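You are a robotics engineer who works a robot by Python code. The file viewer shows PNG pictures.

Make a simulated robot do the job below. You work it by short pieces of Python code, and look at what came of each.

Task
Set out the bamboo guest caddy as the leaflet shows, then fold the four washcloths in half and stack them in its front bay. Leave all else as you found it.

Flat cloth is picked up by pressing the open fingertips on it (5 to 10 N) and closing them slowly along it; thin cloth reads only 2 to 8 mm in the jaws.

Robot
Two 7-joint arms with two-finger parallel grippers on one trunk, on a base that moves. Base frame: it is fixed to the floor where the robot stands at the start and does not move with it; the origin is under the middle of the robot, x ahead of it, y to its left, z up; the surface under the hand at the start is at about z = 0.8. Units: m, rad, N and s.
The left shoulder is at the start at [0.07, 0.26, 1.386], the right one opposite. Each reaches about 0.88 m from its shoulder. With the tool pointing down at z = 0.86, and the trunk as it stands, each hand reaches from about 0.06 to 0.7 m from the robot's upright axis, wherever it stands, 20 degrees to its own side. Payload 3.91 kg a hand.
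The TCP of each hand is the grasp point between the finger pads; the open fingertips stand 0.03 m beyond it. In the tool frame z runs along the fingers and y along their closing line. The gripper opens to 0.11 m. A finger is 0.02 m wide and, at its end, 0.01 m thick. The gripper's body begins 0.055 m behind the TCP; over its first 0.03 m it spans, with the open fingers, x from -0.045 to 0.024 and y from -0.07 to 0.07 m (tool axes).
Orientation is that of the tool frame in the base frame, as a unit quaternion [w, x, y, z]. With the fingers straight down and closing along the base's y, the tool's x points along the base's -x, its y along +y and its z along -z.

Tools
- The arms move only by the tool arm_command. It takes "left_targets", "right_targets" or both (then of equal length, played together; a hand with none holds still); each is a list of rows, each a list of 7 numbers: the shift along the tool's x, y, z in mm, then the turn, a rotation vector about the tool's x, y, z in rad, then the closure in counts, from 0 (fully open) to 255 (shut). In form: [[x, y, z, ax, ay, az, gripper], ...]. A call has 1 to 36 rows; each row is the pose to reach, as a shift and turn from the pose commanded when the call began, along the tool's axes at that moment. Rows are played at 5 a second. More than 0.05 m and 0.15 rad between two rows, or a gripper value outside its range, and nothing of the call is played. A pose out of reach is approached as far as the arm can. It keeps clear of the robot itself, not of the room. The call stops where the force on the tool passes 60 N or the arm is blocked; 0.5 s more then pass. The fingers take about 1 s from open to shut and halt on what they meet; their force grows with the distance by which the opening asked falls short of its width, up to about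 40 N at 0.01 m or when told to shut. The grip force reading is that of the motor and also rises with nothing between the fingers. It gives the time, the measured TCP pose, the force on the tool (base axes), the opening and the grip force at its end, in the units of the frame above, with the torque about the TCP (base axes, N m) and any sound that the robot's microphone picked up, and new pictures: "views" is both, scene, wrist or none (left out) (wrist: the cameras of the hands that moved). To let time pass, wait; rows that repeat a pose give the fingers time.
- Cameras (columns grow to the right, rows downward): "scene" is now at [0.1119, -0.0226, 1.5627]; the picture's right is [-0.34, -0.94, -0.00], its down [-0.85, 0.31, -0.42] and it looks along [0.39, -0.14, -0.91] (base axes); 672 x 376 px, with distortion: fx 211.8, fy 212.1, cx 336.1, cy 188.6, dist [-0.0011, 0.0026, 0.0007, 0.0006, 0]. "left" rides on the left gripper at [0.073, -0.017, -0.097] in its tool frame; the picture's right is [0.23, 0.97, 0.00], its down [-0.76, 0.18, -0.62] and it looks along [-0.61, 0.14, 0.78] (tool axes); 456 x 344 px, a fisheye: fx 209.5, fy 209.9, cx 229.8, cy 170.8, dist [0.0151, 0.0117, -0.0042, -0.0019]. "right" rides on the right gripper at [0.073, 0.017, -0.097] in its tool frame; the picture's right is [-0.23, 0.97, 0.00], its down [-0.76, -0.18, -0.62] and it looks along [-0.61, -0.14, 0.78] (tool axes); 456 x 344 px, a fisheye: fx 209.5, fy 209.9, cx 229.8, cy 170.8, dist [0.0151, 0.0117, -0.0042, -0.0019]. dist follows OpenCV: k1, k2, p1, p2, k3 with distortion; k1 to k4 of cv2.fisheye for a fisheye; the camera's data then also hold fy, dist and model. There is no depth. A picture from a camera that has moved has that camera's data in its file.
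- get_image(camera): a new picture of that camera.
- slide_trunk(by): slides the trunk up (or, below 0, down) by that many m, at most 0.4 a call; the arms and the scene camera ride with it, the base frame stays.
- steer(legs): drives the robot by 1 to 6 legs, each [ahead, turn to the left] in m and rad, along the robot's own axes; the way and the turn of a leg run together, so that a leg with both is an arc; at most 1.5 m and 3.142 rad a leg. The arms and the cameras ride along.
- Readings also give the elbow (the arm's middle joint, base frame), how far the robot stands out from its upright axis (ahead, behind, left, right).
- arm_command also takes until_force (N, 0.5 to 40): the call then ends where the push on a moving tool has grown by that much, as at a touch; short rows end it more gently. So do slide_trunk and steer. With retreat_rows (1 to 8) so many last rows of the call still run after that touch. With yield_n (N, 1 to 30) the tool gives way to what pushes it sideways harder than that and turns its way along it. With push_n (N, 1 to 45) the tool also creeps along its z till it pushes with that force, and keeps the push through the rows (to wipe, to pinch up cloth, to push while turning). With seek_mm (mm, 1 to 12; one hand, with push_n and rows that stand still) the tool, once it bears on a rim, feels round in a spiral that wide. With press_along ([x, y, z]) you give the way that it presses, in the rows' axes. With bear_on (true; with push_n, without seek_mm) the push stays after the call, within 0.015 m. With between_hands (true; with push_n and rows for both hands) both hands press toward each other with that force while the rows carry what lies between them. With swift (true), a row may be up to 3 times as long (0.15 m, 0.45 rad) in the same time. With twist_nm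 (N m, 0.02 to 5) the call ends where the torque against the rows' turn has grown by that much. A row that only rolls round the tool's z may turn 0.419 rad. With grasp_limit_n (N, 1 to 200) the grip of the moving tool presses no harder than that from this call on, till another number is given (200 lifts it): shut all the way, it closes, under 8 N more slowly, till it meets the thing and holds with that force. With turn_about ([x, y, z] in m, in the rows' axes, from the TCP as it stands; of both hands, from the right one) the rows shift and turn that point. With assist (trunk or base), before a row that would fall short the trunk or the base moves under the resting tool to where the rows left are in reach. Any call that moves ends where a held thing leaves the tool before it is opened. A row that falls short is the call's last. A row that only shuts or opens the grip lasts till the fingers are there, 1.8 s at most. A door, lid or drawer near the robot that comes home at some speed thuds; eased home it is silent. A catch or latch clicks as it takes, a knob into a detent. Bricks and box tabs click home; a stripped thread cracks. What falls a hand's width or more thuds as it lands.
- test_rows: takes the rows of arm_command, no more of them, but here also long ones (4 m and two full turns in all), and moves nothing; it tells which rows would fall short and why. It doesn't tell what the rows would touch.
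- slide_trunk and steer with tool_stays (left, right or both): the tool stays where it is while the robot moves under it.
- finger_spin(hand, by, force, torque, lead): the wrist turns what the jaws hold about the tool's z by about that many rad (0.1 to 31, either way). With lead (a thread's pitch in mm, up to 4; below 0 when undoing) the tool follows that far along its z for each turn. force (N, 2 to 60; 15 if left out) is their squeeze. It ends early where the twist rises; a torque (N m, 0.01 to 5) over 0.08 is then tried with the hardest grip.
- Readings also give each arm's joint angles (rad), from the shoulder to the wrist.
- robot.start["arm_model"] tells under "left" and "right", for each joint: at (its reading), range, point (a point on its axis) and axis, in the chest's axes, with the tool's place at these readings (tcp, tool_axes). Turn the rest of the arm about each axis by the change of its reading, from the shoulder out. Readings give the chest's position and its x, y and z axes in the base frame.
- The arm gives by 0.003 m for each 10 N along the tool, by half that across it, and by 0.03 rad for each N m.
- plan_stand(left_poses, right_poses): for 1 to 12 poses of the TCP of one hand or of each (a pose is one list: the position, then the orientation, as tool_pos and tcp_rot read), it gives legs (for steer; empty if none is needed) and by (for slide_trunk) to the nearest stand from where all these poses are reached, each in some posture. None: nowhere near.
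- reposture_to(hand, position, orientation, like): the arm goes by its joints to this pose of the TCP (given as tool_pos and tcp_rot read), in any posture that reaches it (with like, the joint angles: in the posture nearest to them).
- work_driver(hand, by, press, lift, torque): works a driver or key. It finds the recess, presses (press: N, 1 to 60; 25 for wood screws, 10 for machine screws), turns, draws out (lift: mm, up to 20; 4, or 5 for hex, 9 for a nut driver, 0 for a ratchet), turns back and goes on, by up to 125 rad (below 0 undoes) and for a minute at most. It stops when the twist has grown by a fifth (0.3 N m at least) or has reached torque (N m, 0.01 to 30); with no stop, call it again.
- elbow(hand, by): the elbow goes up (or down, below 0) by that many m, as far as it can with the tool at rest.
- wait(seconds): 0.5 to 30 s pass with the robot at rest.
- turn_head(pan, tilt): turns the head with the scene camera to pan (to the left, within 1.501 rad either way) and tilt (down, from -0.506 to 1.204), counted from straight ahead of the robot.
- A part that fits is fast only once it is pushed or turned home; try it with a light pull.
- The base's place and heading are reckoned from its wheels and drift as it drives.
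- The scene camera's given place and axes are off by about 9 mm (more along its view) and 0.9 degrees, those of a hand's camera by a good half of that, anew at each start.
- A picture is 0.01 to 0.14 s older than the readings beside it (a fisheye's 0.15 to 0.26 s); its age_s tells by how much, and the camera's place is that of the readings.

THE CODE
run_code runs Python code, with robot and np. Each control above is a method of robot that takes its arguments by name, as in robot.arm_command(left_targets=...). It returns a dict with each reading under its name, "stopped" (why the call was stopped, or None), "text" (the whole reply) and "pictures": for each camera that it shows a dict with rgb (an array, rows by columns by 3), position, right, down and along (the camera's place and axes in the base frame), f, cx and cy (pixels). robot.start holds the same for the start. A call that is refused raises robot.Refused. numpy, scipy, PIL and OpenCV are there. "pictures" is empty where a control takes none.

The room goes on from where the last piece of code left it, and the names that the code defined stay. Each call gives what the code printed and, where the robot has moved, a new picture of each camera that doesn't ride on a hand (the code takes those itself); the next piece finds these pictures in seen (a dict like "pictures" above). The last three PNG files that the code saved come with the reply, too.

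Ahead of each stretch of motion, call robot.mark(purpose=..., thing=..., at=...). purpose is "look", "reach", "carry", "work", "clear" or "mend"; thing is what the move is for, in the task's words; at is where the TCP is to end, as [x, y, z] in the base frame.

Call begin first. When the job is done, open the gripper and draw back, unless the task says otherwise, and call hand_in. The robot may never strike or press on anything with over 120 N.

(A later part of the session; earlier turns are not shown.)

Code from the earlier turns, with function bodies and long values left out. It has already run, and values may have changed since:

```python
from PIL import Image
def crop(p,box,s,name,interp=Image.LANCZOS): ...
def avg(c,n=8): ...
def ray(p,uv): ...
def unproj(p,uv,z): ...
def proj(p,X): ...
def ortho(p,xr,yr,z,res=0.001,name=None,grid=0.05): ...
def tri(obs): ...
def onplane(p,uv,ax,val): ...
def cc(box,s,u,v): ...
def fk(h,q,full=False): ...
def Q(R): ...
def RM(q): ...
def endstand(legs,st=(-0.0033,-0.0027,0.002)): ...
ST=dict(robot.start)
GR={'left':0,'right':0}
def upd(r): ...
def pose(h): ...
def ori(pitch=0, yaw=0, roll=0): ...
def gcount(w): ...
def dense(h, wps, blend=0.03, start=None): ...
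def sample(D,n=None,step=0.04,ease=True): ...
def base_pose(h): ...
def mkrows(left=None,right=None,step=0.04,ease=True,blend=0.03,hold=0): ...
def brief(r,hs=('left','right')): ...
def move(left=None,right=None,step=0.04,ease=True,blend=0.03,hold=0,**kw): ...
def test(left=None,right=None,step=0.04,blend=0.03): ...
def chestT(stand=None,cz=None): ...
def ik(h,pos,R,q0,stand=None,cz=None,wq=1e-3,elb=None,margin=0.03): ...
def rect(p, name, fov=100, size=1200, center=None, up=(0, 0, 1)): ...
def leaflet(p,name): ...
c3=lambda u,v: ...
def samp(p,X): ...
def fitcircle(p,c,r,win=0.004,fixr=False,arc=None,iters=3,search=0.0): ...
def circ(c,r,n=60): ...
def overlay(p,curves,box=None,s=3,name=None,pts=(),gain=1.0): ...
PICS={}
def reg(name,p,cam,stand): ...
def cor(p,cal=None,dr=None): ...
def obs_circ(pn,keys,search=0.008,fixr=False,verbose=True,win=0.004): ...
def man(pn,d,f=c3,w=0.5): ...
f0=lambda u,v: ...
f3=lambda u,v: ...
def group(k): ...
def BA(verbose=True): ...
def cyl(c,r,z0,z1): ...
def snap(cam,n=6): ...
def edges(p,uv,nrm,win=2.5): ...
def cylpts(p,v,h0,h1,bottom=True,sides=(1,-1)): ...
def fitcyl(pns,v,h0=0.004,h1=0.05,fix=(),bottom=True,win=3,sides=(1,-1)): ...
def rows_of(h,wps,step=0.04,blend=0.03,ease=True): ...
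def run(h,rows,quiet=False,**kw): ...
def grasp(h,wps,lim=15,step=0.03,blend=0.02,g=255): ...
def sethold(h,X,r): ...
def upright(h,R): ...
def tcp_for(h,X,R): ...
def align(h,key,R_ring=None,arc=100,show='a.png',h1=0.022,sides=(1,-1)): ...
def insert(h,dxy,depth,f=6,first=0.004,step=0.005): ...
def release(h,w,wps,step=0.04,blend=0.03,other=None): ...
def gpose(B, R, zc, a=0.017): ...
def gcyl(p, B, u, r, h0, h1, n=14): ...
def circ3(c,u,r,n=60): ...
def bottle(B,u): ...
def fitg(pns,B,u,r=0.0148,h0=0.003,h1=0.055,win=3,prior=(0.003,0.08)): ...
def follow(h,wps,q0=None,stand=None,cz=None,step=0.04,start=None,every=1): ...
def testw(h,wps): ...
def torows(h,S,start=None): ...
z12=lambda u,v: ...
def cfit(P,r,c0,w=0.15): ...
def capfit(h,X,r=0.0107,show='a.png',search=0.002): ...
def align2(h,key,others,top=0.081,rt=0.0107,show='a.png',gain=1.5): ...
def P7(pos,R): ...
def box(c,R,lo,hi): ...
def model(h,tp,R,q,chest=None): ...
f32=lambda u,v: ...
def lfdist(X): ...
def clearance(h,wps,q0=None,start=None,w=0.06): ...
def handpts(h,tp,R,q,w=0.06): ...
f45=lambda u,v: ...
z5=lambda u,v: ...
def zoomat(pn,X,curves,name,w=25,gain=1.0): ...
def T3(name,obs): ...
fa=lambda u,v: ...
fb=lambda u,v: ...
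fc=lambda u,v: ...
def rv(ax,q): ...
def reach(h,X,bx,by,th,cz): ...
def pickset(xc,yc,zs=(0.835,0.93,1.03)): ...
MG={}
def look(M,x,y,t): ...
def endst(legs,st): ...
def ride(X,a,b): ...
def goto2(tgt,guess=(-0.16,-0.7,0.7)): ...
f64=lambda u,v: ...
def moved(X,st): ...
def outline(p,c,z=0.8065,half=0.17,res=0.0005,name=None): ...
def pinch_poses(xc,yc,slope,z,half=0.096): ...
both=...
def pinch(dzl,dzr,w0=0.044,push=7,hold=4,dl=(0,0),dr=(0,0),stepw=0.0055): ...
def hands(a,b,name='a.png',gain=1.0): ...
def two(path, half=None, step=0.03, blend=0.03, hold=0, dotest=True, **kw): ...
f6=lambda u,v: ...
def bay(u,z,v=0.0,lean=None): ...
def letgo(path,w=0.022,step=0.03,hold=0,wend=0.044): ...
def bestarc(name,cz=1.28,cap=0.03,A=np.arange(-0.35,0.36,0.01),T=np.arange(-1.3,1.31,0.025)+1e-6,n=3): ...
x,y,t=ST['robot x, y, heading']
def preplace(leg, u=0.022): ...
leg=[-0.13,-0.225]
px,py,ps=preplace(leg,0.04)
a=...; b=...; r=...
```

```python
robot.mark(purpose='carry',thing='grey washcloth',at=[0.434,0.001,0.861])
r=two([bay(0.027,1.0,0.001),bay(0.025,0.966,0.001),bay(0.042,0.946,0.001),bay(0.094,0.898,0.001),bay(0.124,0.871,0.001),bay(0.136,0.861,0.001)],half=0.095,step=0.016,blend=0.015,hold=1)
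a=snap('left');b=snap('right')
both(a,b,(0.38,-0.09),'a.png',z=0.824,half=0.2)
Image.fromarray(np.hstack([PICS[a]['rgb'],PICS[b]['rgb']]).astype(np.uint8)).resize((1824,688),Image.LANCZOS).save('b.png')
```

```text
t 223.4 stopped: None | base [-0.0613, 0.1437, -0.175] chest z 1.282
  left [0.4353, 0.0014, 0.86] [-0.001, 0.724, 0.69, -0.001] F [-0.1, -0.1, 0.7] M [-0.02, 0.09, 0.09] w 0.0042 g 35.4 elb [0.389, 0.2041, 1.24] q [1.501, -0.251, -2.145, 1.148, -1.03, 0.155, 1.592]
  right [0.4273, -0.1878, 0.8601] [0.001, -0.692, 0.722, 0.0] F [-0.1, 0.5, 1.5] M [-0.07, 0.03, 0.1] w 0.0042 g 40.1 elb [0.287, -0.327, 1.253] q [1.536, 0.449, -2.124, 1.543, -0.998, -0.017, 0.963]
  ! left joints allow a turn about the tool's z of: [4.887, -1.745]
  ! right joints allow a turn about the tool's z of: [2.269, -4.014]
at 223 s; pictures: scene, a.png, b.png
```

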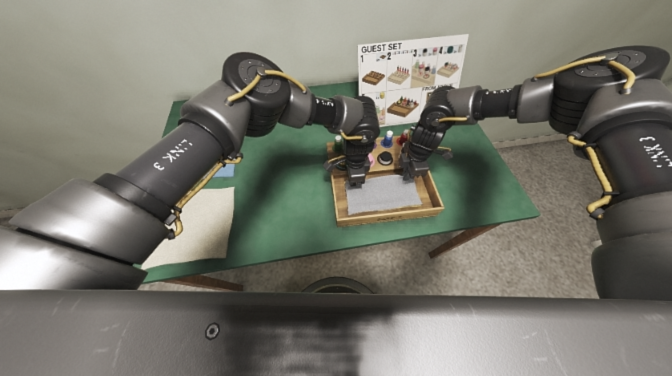

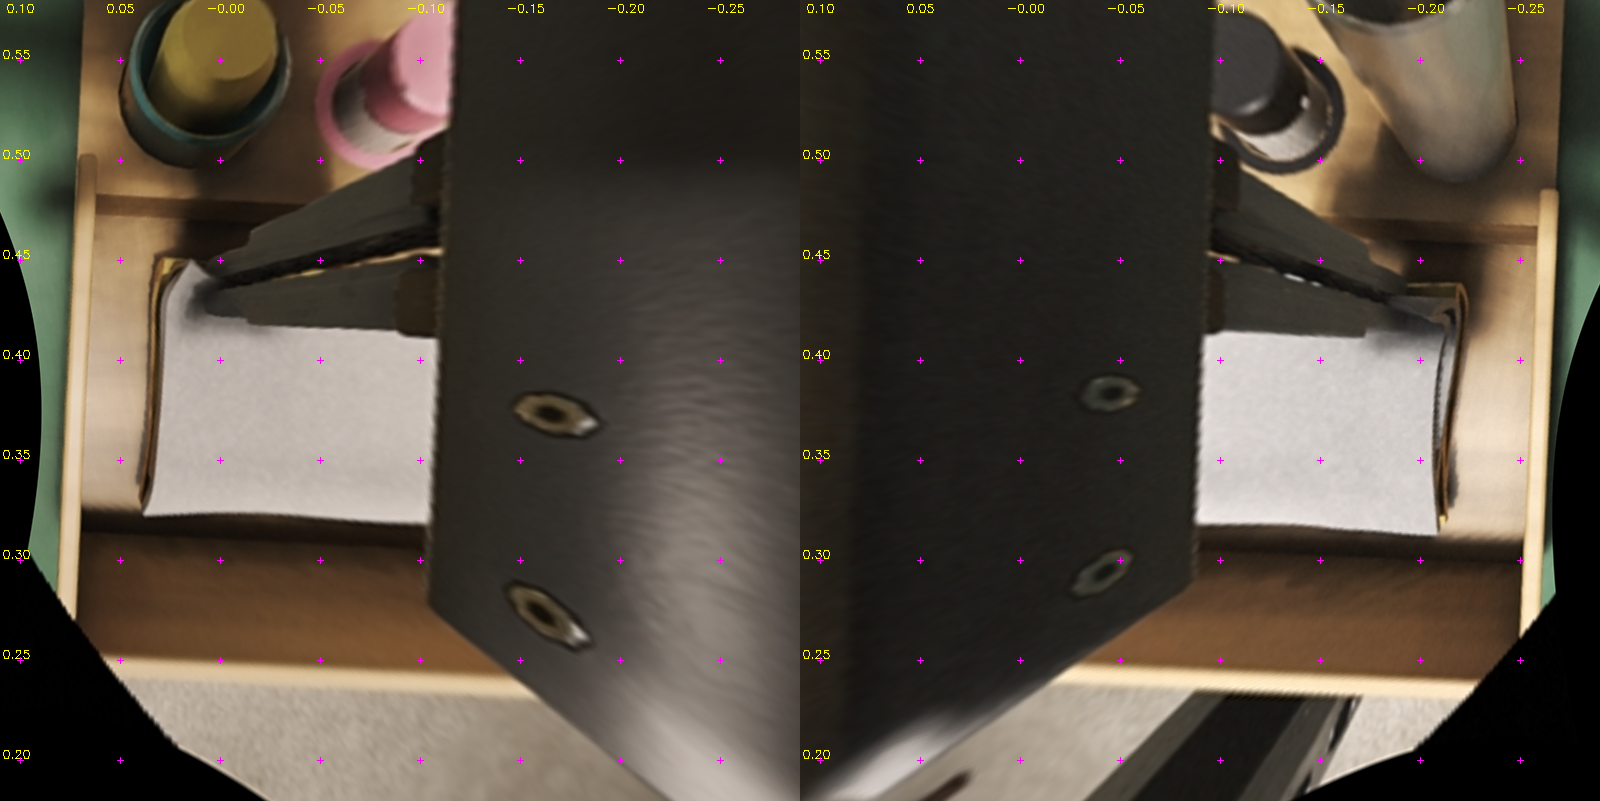

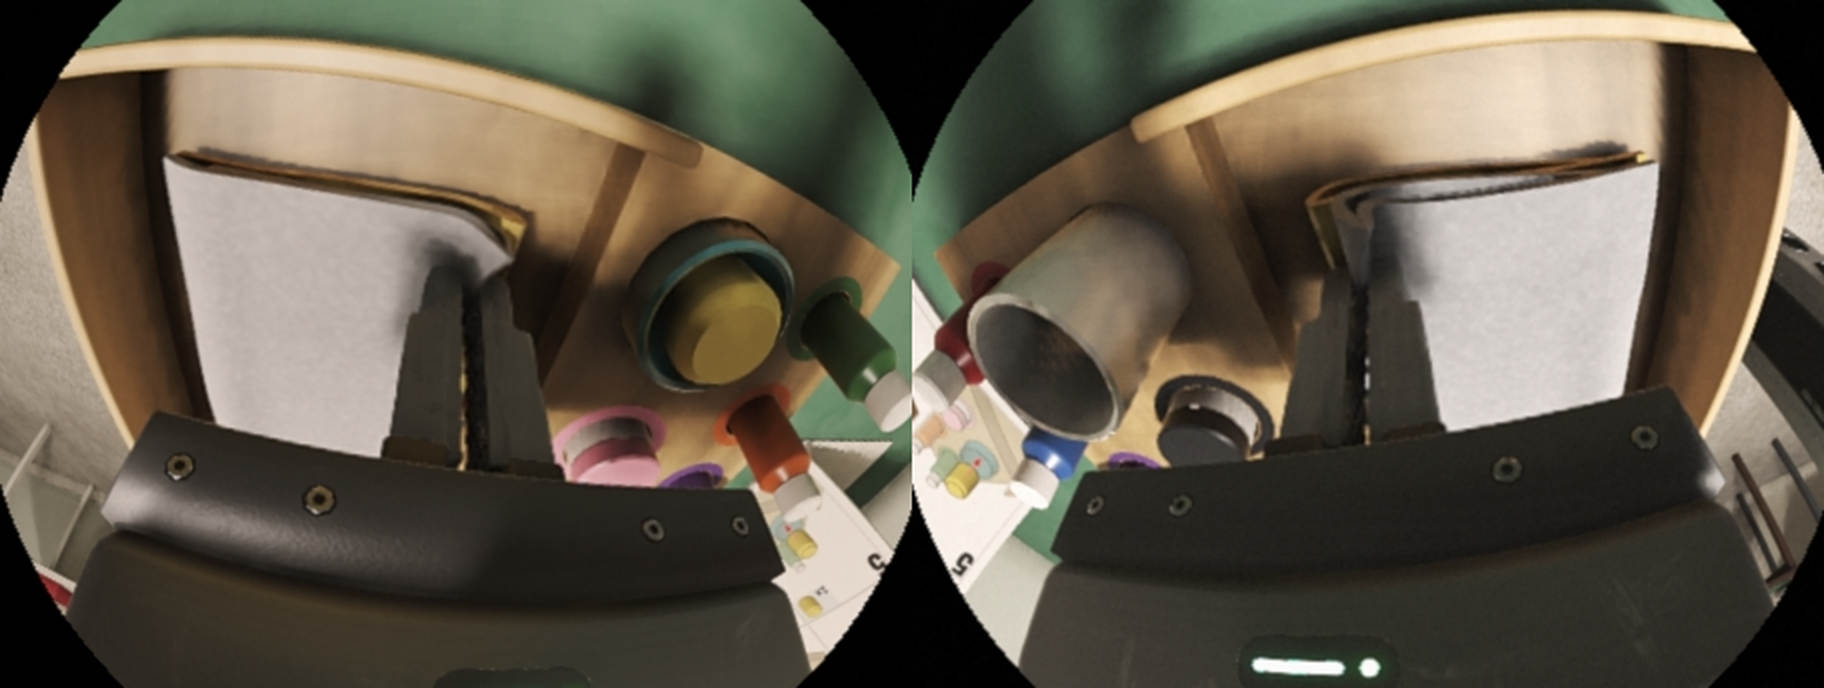

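```python
robot.mark(purpose='clear',thing='grey washcloth',at=[0.44,0.001,0.975])
r=letgo([(0.014,0.075,0.033),(0.008,0.105,0.044),(0.005,0.118,0.044)],hold=1)
a=snap('left');b=snap('right')
both(a,b,(0.38,-0.09),'a.png',z=0.824,half=0.2)
Image.fromarray(np.hstack([PICS[a]['rgb'],PICS[b]['rgb']]).astype(np.uint8)).resize((1824,688),Image.LANCZOS).save('b.png')
bestarc('white',n=5)
```

```text
t 225.4 stopped: None | base [-0.0613, 0.1437, -0.175] chest z 1.2835
  left [0.4416, 0.0015, 0.978] [-0.001, 0.725, 0.689, -0.001] F [0.5, 0.0, -0.4] M [-0.01, 0.07, 0.0] w 0.0442 g 0.0 elb [0.401, 0.225, 1.316] q [1.691, -0.182, -1.948, 1.3, -1.215, 0.218, 1.628]
  right [0.4328, -0.188, 0.9779] [0.002, -0.692, 0.722, 0.001] F [0.2, 0.3, -0.3] M [-0.04, 0.03, -0.01] w 0.0442 g 0.1 elb [0.275, -0.341, 1.334] q [1.758, 0.496, -2.056, 1.695, -1.155, 0.115, 1.047]
  ! left joints allow a turn about the tool's z of: [5.061, -1.396]
  ! right joints allow a turn about the tool's z of: [1.92, -4.189]
white leg 0.02 0.75 -> -0.042 0.148 0.575 margin 0.032
white leg 0.02 0.775 -> -0.042 0.148 0.6 margin 0.032
white leg 0.04 0.7 -> -0.023 0.151 0.525 margin 0.03
white leg 0.03 0.75 -> -0.033 0.15 0.575 margin 0.037
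white leg 0.04 0.725 -> -0.023 0.151 0.55 margin 0.03
at 225 s; pictures: scene, a.png, b.png
```

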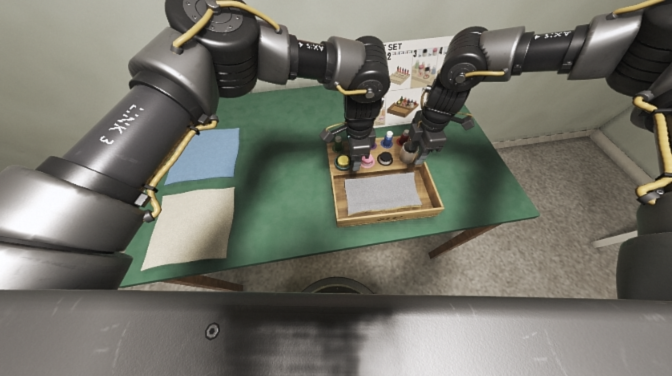

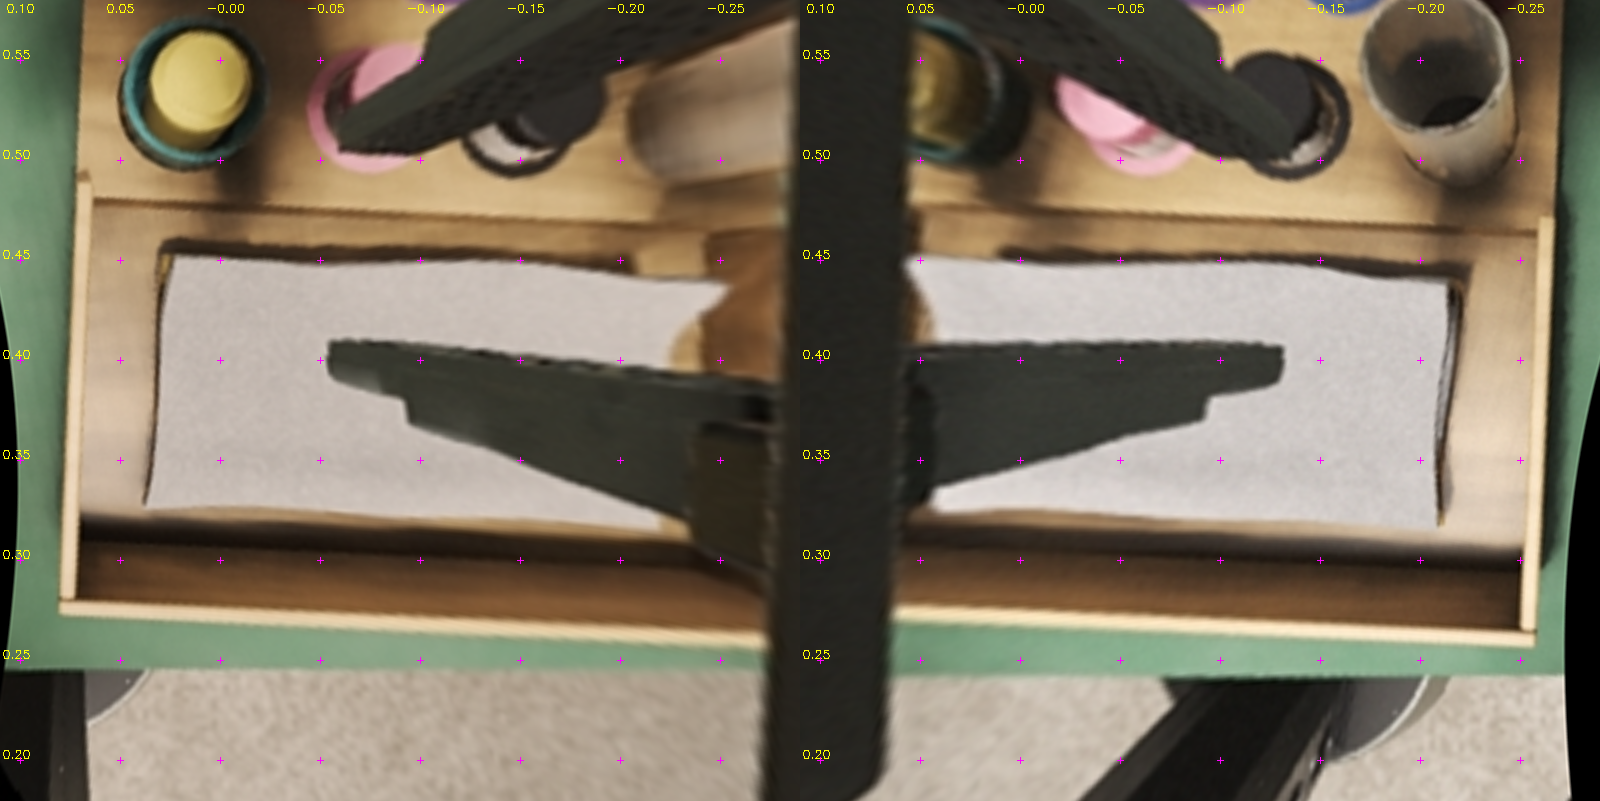

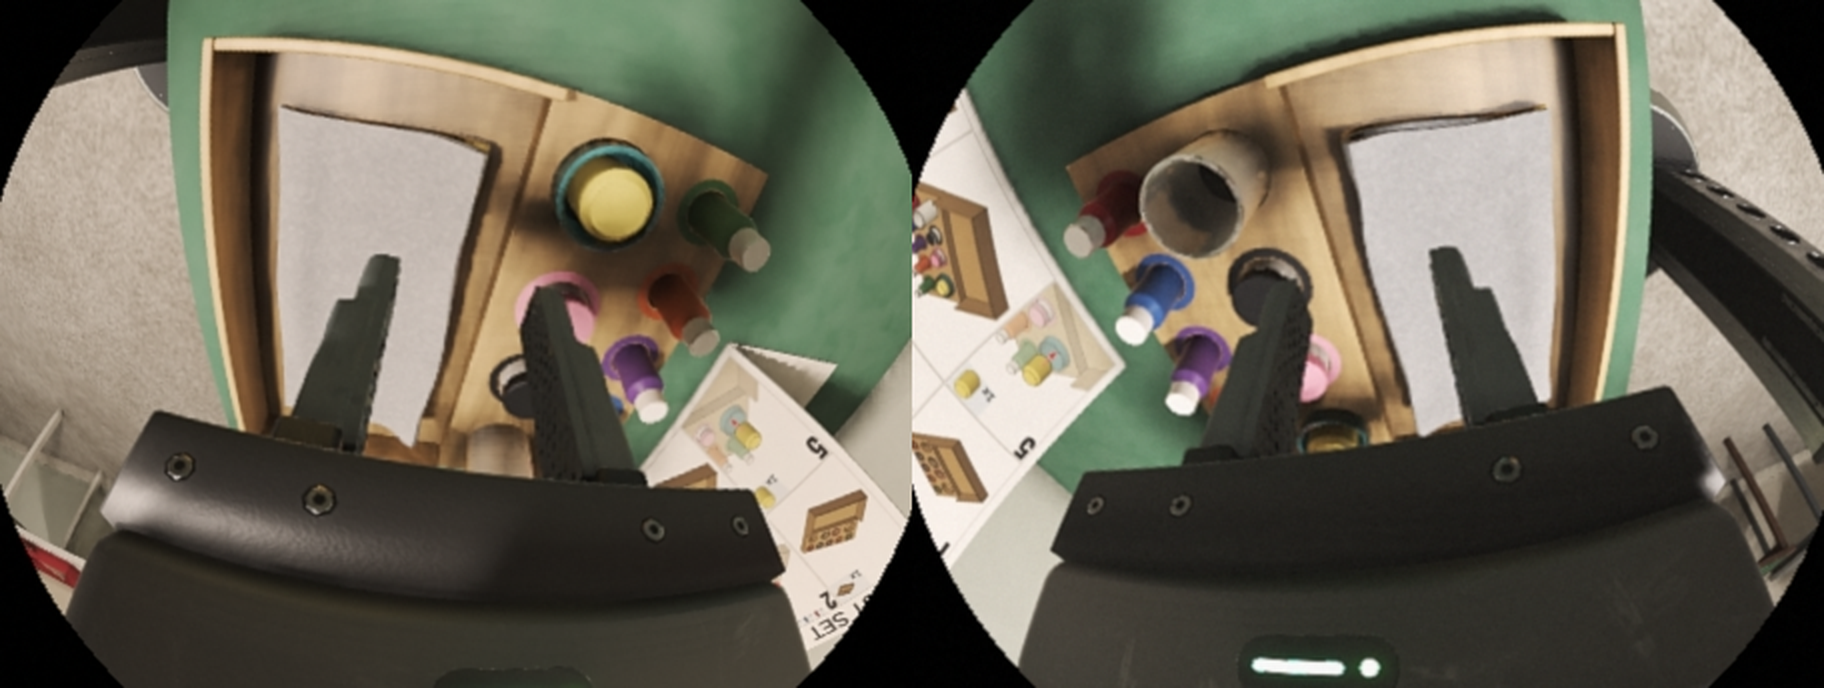

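```python
robot.mark(purpose='reach',thing='white washcloth',at=[0.387,0.647,0.846])
r=upd(robot.steer(legs=[[0.03,0.75]])); brief(r)
s=snap('scene'); a=snap('left'); b=snap('right')
Image.fromarray(ortho(cor(PICS[s]),(0.2,0.9),(0.3,0.8),0.8065,0.0008,None,0.05)).save('b.png')
both(a,b,(0.385,0.551),'a.png')
```

```text
t 227.9 stopped: None | base [-0.0278, 0.1469, 0.577] chest z 1.2835
  left [0.4286, 0.3872, 0.9781] [-0.001, 0.418, 0.909, -0.002] F [0.4, 0.4, -0.6] M [-0.06, 0.06, 0.01] w 0.0442 g 0.1 elb [0.2461, 0.523, 1.316] q [1.689, -0.182, -1.944, 1.302, -1.216, 0.218, 1.628]
  right [0.5536, 0.2444, 0.9772] [-0.001, 0.91, -0.415, -0.002] F [-0.3, 0.4, -0.1] M [-0.06, -0.03, 0.0] w 0.0442 g 0.0 elb [0.544, 0.026, 1.333] q [1.756, 0.492, -2.056, 1.688, -1.157, 0.119, 1.045]
at 228 s; pictures: scene, b.png, a.png
```

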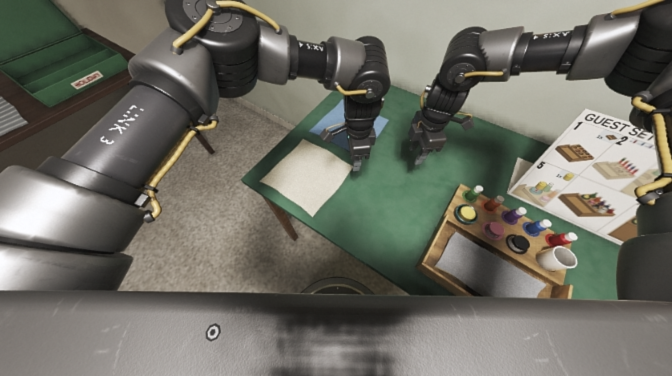

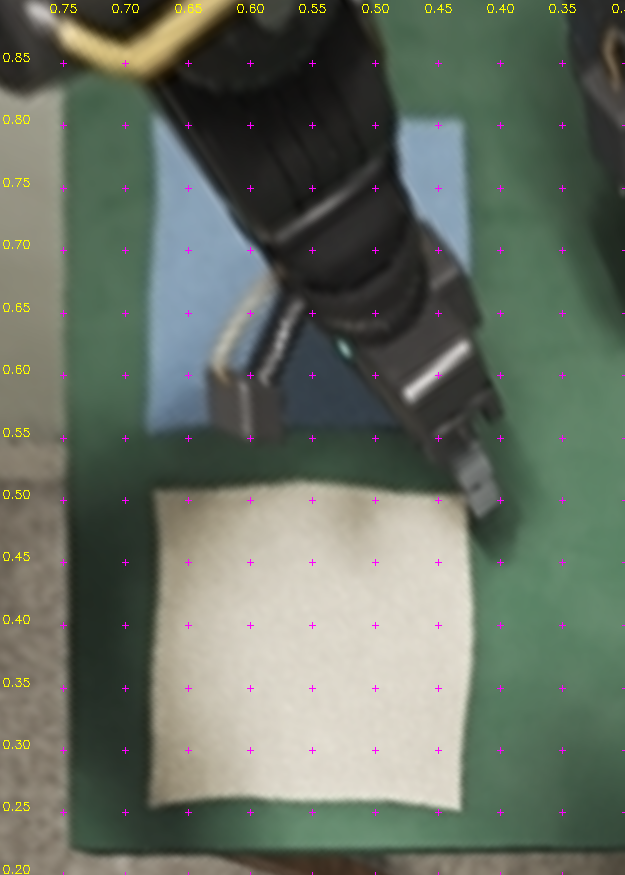

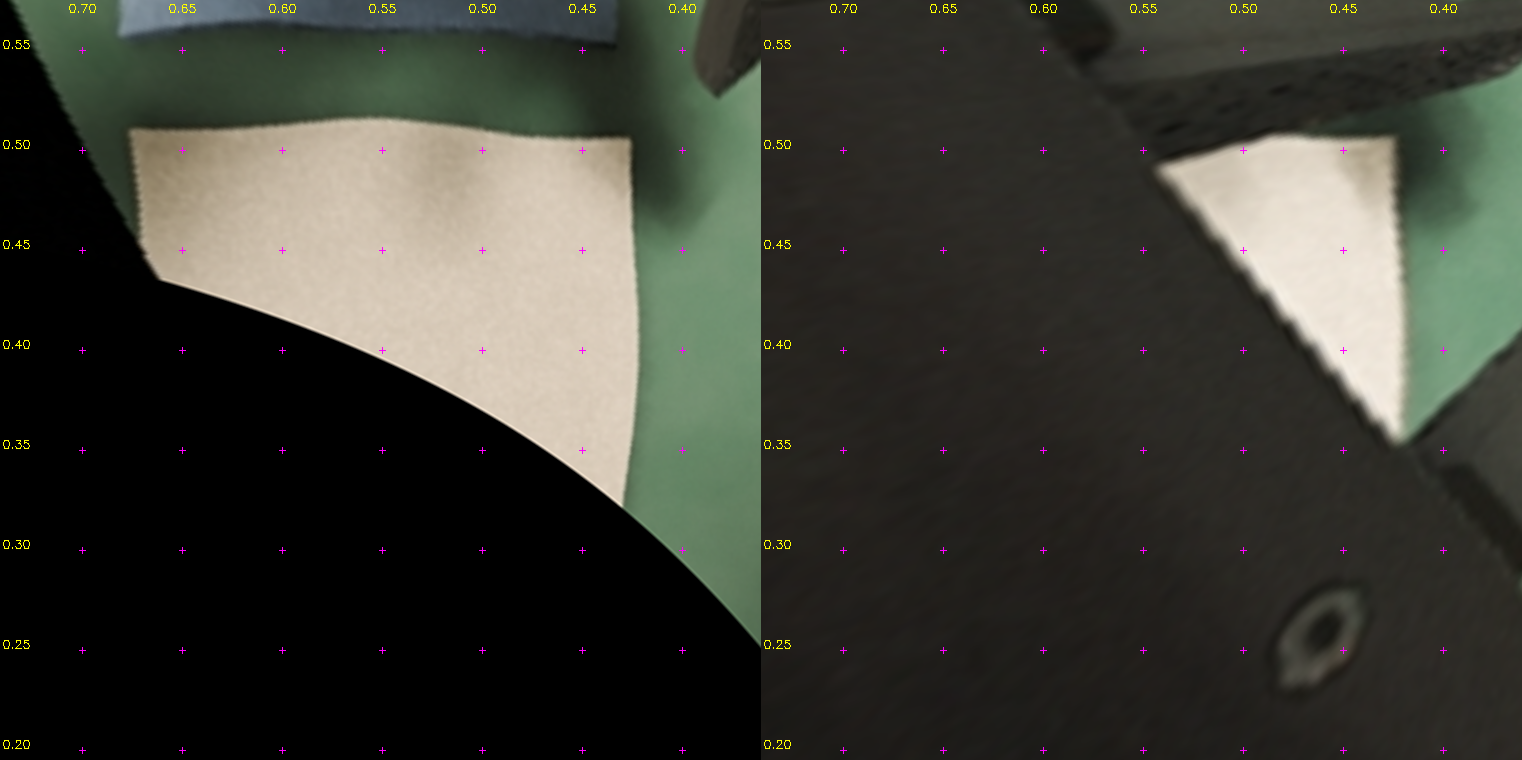

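```python
robot.mark(purpose='reach',thing='white washcloth',at=[0.384,0.648,0.846])
print(GR)
r=two([(0.395,0.525,0.925,-3),(0.382,0.552,0.88,1.2),(0.382,0.552,0.846,1.2)],half=0.096,step=0.035,hold=2)
a=snap('left');b=snap('right');both(a,b,(0.382,0.552),'a.png')
```

```text
{'left': 153.00000000000003, 'right': 153.00000000000003}
t 230.8 stopped: None | base [-0.0277, 0.1469, 0.577] chest z 1.2834
  left [0.3839, 0.6489, 0.8457] [0.001, 0.713, 0.701, -0.001] F [0.3, 0.1, -0.3] M [-0.02, 0.05, 0.01] w 0.0442 g 0.1 elb [0.176, 0.643, 1.23] q [1.477, 0.18, -2.178, 1.014, -0.977, 0.234, 0.337]
  right [0.3799, 0.4568, 0.845] [-0.002, -0.7, 0.714, -0.002] F [0.0, 0.3, -0.1] M [-0.05, 0.01, 0.0] w 0.0442 g 0.1 elb [0.417, 0.247, 1.207] q [1.395, -0.19, -1.99, 1.096, -1.157, 0.017, 1.923]
  ! left joints allow a turn about the tool's z of: [3.491, -3.142]
  ! right joints allow a turn about the tool's z of: [1.222, -5.236]
at 231 s; pictures: scene, a.png
```

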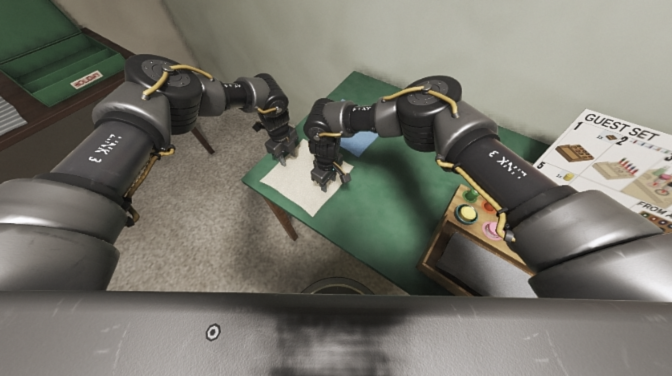

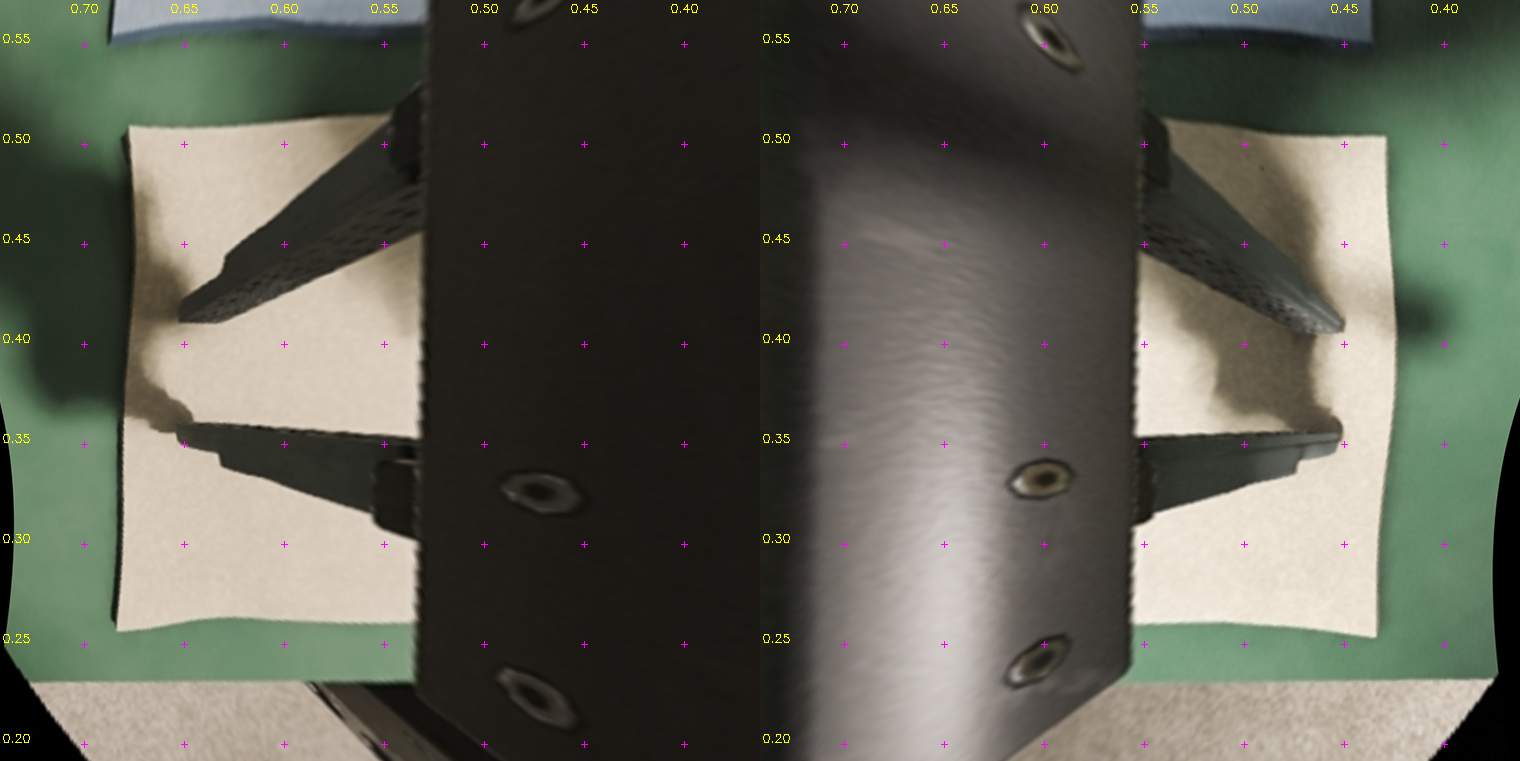

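```python
robot.mark(purpose='work',thing='white washcloth',at=[0.384,0.649,0.833])
r=pinch(0.007,0.007,hold=5,dl=(0,0.0),dr=(0,0.0))
a=snap('left');b=snap('right')
Image.fromarray(np.hstack([PICS[a]['rgb'],PICS[b]['rgb']]).astype(np.uint8)).resize((1824,688),Image.LANCZOS).save('b.png')
bestarc('bay',n=5)
```

```text
t 235.4 stopped: None | base [-0.0277, 0.147, 0.577] chest z 1.2834
  left [0.3849, 0.6482, 0.8335] [-0.001, 0.714, 0.7, 0.003] F [-0.3, 0.1, 5.6] M [-0.03, 0.09, -0.01] w 0.0042 g 40.1 elb [0.178, 0.638, 1.22] q [1.449, 0.164, -2.185, 0.974, -0.963, 0.229, 0.321]
  right [0.3792, 0.456, 0.8332] [0.001, -0.7, 0.714, 0.0] F [0.2, 0.1, 7.2] M [-0.04, 0.04, -0.01] w 0.0042 g 40.6 elb [0.415, 0.246, 1.197] q [1.368, -0.192, -1.997, 1.072, -1.138, 0.002, 1.908]
  ! left joints allow a turn about the tool's z of: [3.491, -3.142]
  ! right joints allow a turn about the tool's z of: [1.396, -5.236]
bay leg -0.01 -0.875 -> -0.037 0.146 -0.298 margin 0.032
bay leg 0.0 -0.925 -> -0.028 0.147 -0.348 margin 0.034
bay leg -0.04 -0.775 -> -0.066 0.14 -0.198 margin 0.032
bay leg -0.01 -0.9 -> -0.037 0.146 -0.323 margin 0.032
bay leg -0.03 -0.825 -> -0.056 0.142 -0.248 margin 0.034
at 235 s; pictures: scene, b.png
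```

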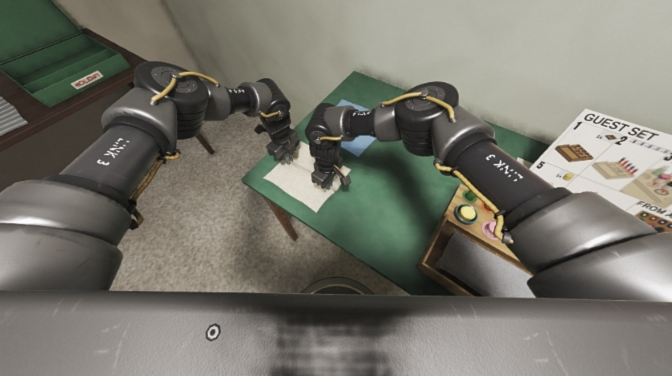

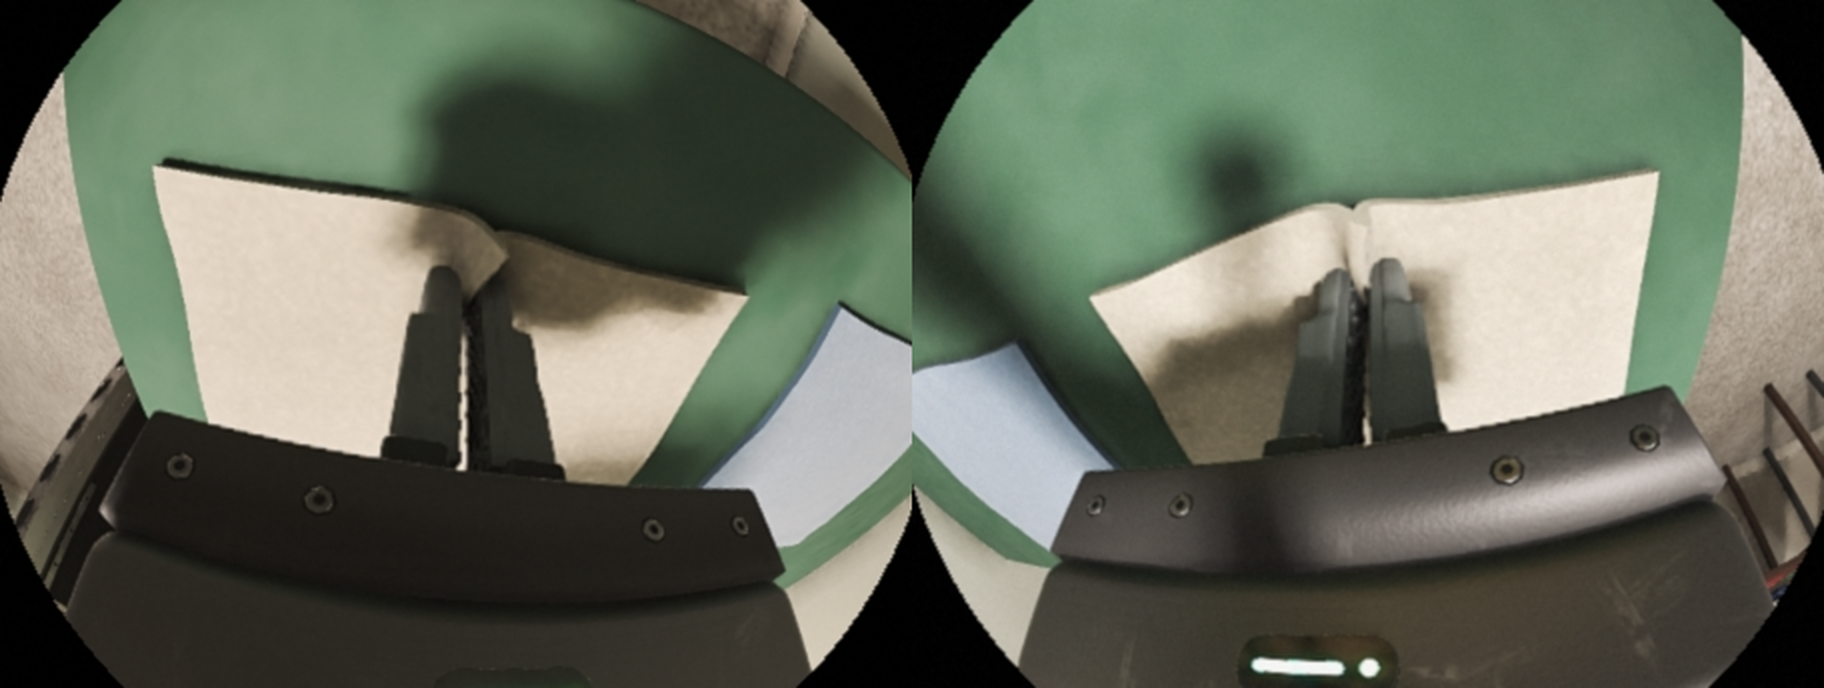

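```python
leg=[-0.035,-0.775]
px,py,ps=preplace(leg,0.04); print(px,py,ps,endst([leg],ST['robot x, y, heading']))
robot.mark(purpose='work',thing='white washcloth',at=[0.384,0.647,0.99])
r=two([(0.382,0.552,0.93,1.2),(0.382,0.54,0.995,0)],half=0.095,step=0.025)
print(r['stopped'])
a=snap('left');b=snap('right')
Image.fromarray(np.hstack([PICS[a]['rgb'],PICS[b]['rgb']]).astype(np.uint8)).resize((1824,688),Image.LANCZOS).save('b.png')
```

```text
0.415651854311069 0.2595379542494137 -41.803100615139265 [-0.06121965  0.14057088 -0.198     ]
t 237.6 stopped: None | base [-0.0277, 0.1469, 0.577] chest z 1.285
  left [0.382, 0.6359, 0.9919] [-0.001, 0.71, 0.705, -0.001] F [0.6, 0.1, -0.8] M [-0.04, 0.09, -0.04] w 0.0042 g 39.9 elb [0.156, 0.667, 1.331] q [1.733, 0.267, -2.046, 1.293, -1.196, 0.267, 0.454]
  right [0.3832, 0.4461, 0.9917] [-0.003, -0.705, 0.709, -0.003] F [-0.1, 0.6, -0.3] M [-0.05, 0.03, -0.03] w 0.0042 g 39.9 elb [0.444, 0.229, 1.325] q [1.707, -0.106, -1.908, 1.412, -1.251, 0.192, 2.11]
  ! left joints allow a turn about the tool's z of: [3.665, -2.618]
  ! right joints allow a turn about the tool's z of: [0.873, -5.411]
None
at 238 s; pictures: scene, b.png
```

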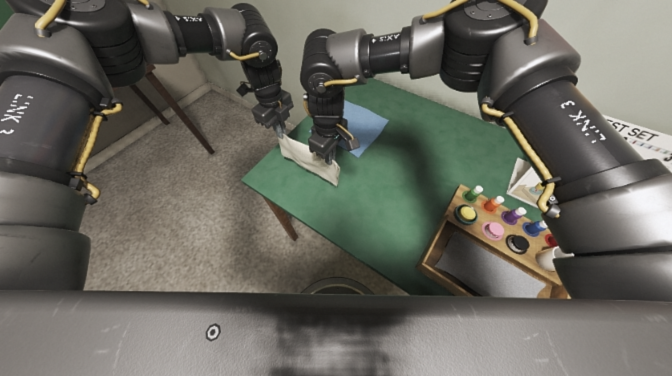

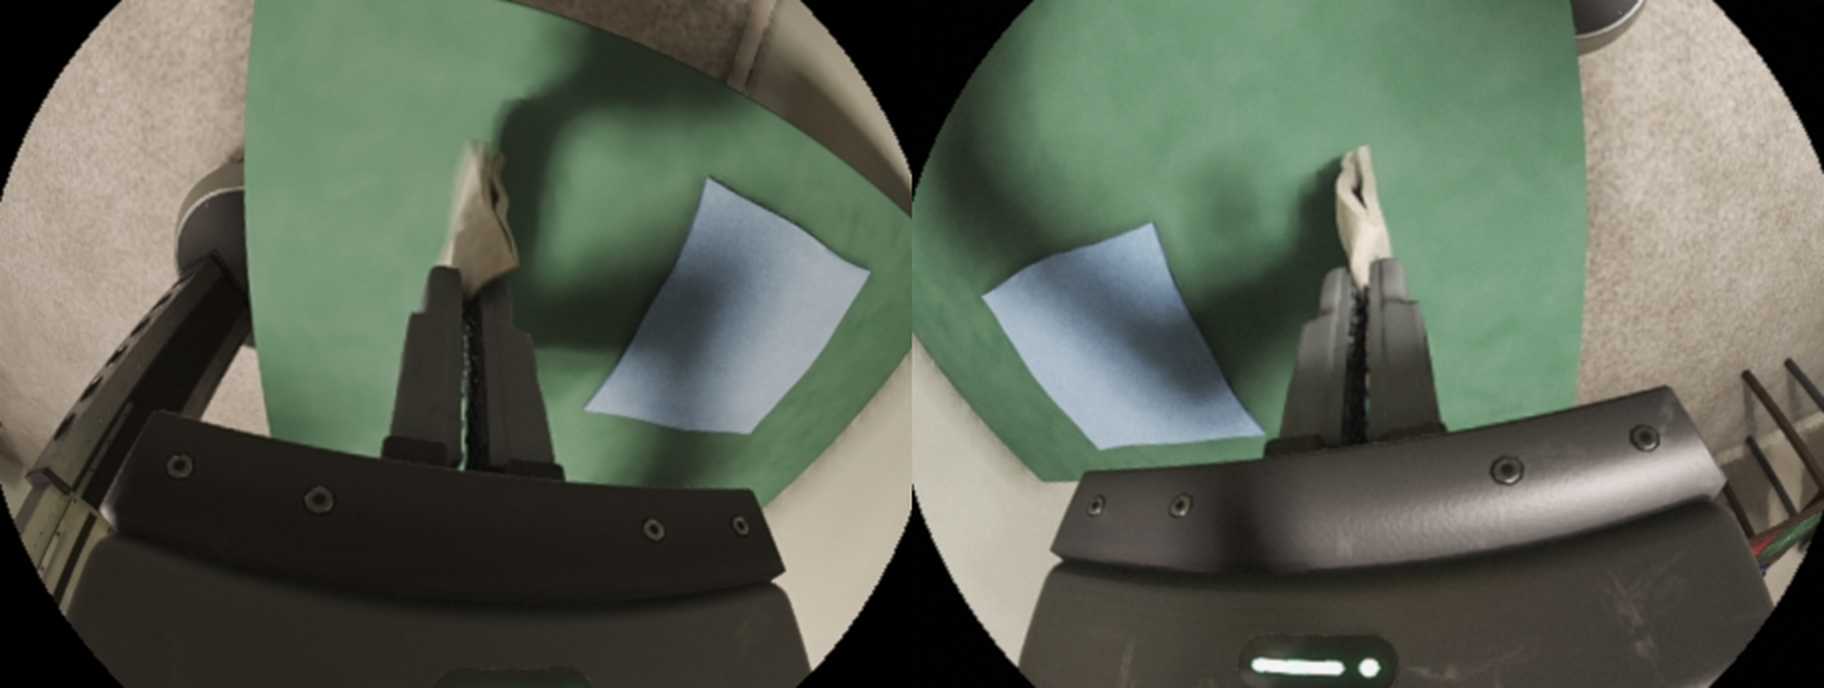

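```python
robot.mark(purpose='carry',thing='white washcloth',at=[0.338,0.005,1.04])
path=[(0.382+(px-0.382)*f,0.54+(py-0.54)*f,0.995+0.045*min(1,f*1.5),ps*f) for f in (0.25,0.5,0.75,1.0)]
r=two(path,half=0.095,step=0.03,blend=0.03)
if r is not None and r['stopped'] is None:
    r=upd(robot.steer(legs=[leg])); brief(r)
    a=snap('left');b=snap('right');s=snap('scene')
    both(a,b,(0.38,-0.09),'a.png',z=0.824,half=0.2)
    Image.fromarray(np.hstack([PICS[a]['rgb'],PICS[b]['rgb']]).astype(np.uint8)).resize((1824,688),Image.LANCZOS).save('b.png')
```

```text
t 241.1 stopped: None | base [-0.0277, 0.1469, 0.577] chest z 1.2841
  left [0.3533, 0.331, 1.0409] [0.002, 0.407, 0.914, -0.002] F [0.4, 0.4, -0.8] M [-0.07, 0.04, -0.13] w 0.0039 g 40.3 elb [0.234, 0.527, 1.375] q [1.841, -0.15, -1.827, 1.733, -1.229, 0.215, 2.04]
  right [0.479, 0.1886, 1.0384] [-0.001, 0.914, -0.406, 0.002] F [-0.4, 0.4, -0.4] M [-0.04, -0.02, -0.13] w 0.0039 g 39.9 elb [0.536, -0.024, 1.391] q [1.948, 0.604, -2.068, 2.145, -1.176, 0.11, 1.332]
  ! left joints allow a turn about the tool's z of: [4.363, -0.873]
  ! right joints allow a turn about the tool's z of: [1.571, -4.363]
t 243.7 stopped: None | base [-0.0629, 0.1368, -0.2] chest z 1.2841
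  left [0.3396, 0.0025, 1.0406] [0.001, 0.724, 0.69, -0.002] F [0.6, -0.2, -0.7] M [0.0, 0.07, 0.13] w 0.0039 g 40.1 elb [0.393, 0.225, 1.375] q [1.84, -0.15, -1.827, 1.733, -1.229, 0.215, 2.04]
  right [0.3295, -0.1871, 1.0384] [0.002, -0.69, 0.724, 0.001] F [0.1, 0.6, -0.1] M [-0.04, 0.02, 0.12] w 0.0039 g 40.3 elb [0.218, -0.38, 1.39] q [1.946, 0.607, -2.065, 2.14, -1.175, 0.115, 1.326]
at 244 s; pictures: scene, a.png, b.png
```

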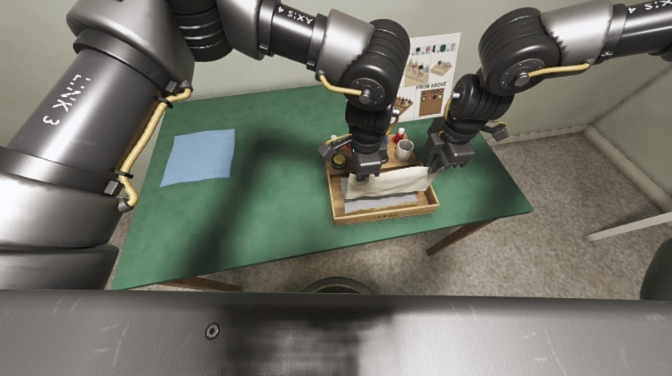

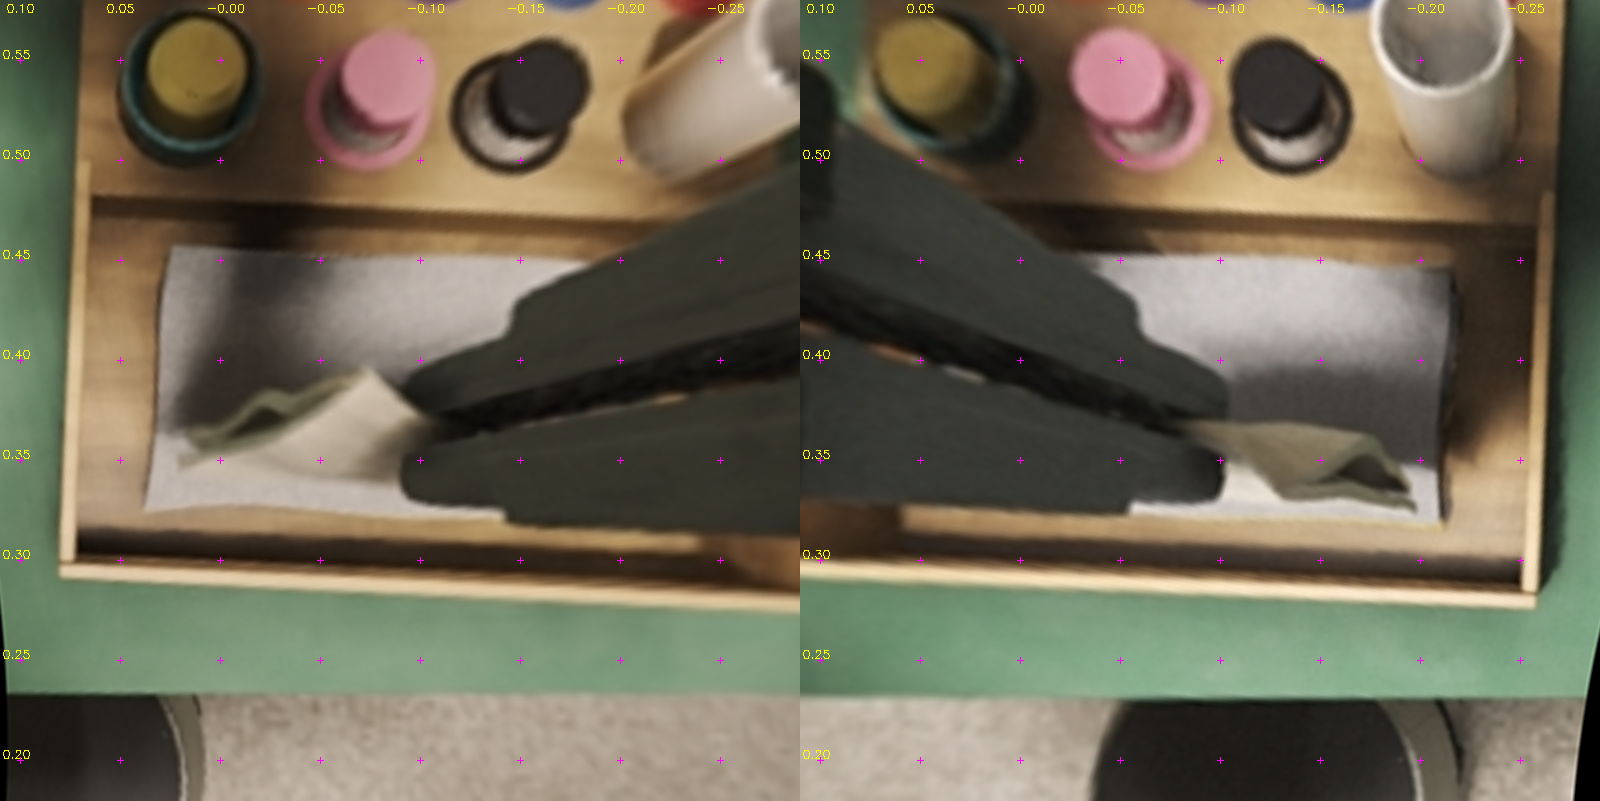

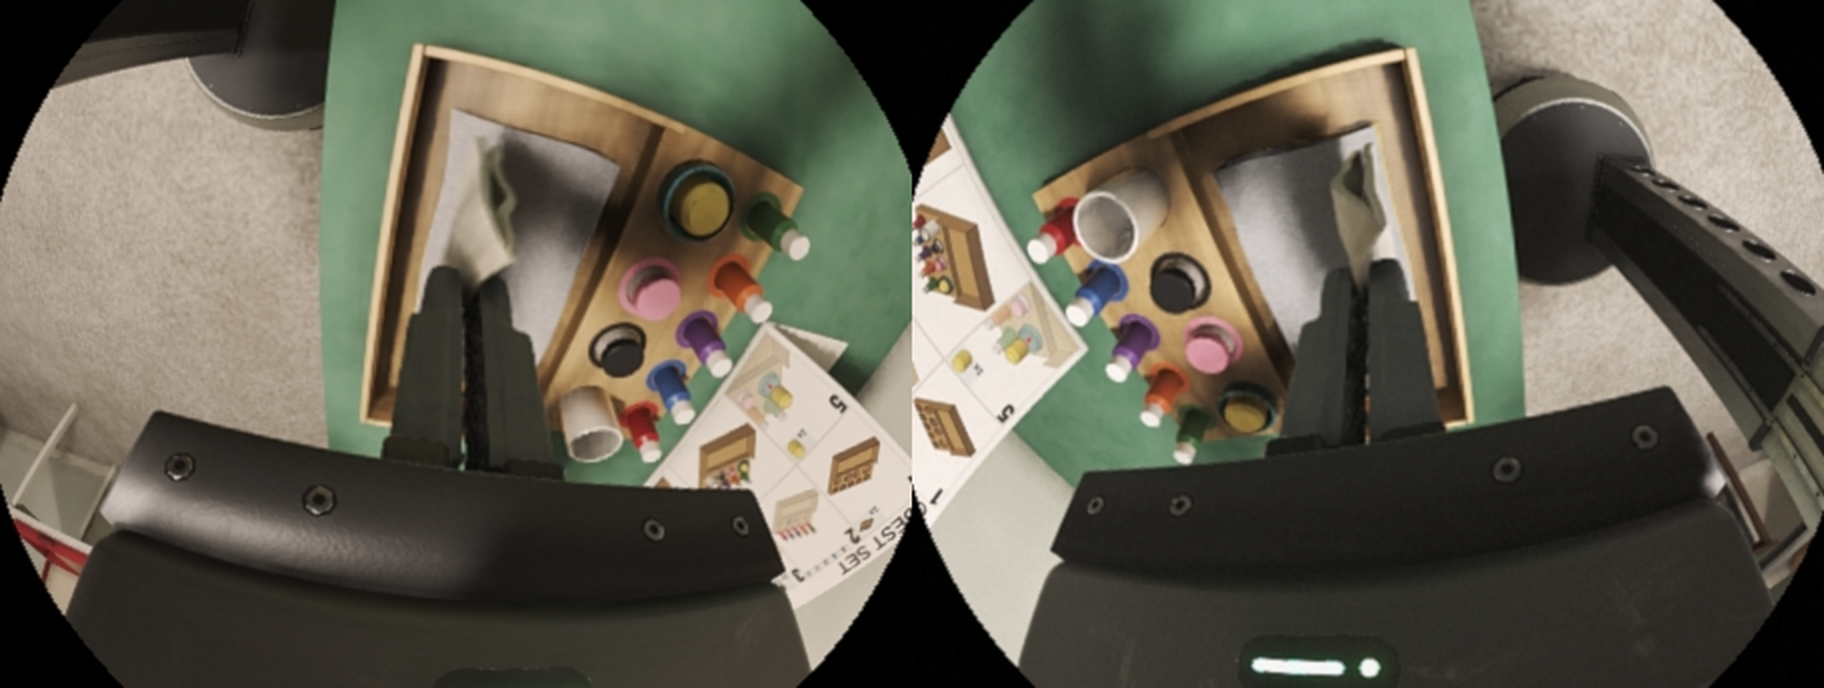

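```python
rows=[]
for z in (0.824,0.832,0.840):
    ims=[ortho(cor(PICS[n]),(0.41,0.48),yr,z,0.0003,None,0.02) for n,yr in (('L96',(-0.06,0.05)),('L107',(-0.06,0.05)),('R97',(-0.24,-0.13)),('R108',(-0.24,-0.13)))]
    rows.append(np.hstack(ims))
Image.fromarray(np.vstack(rows)).save('a.png')
```

```text
at 244 s; pictures: a.png
```

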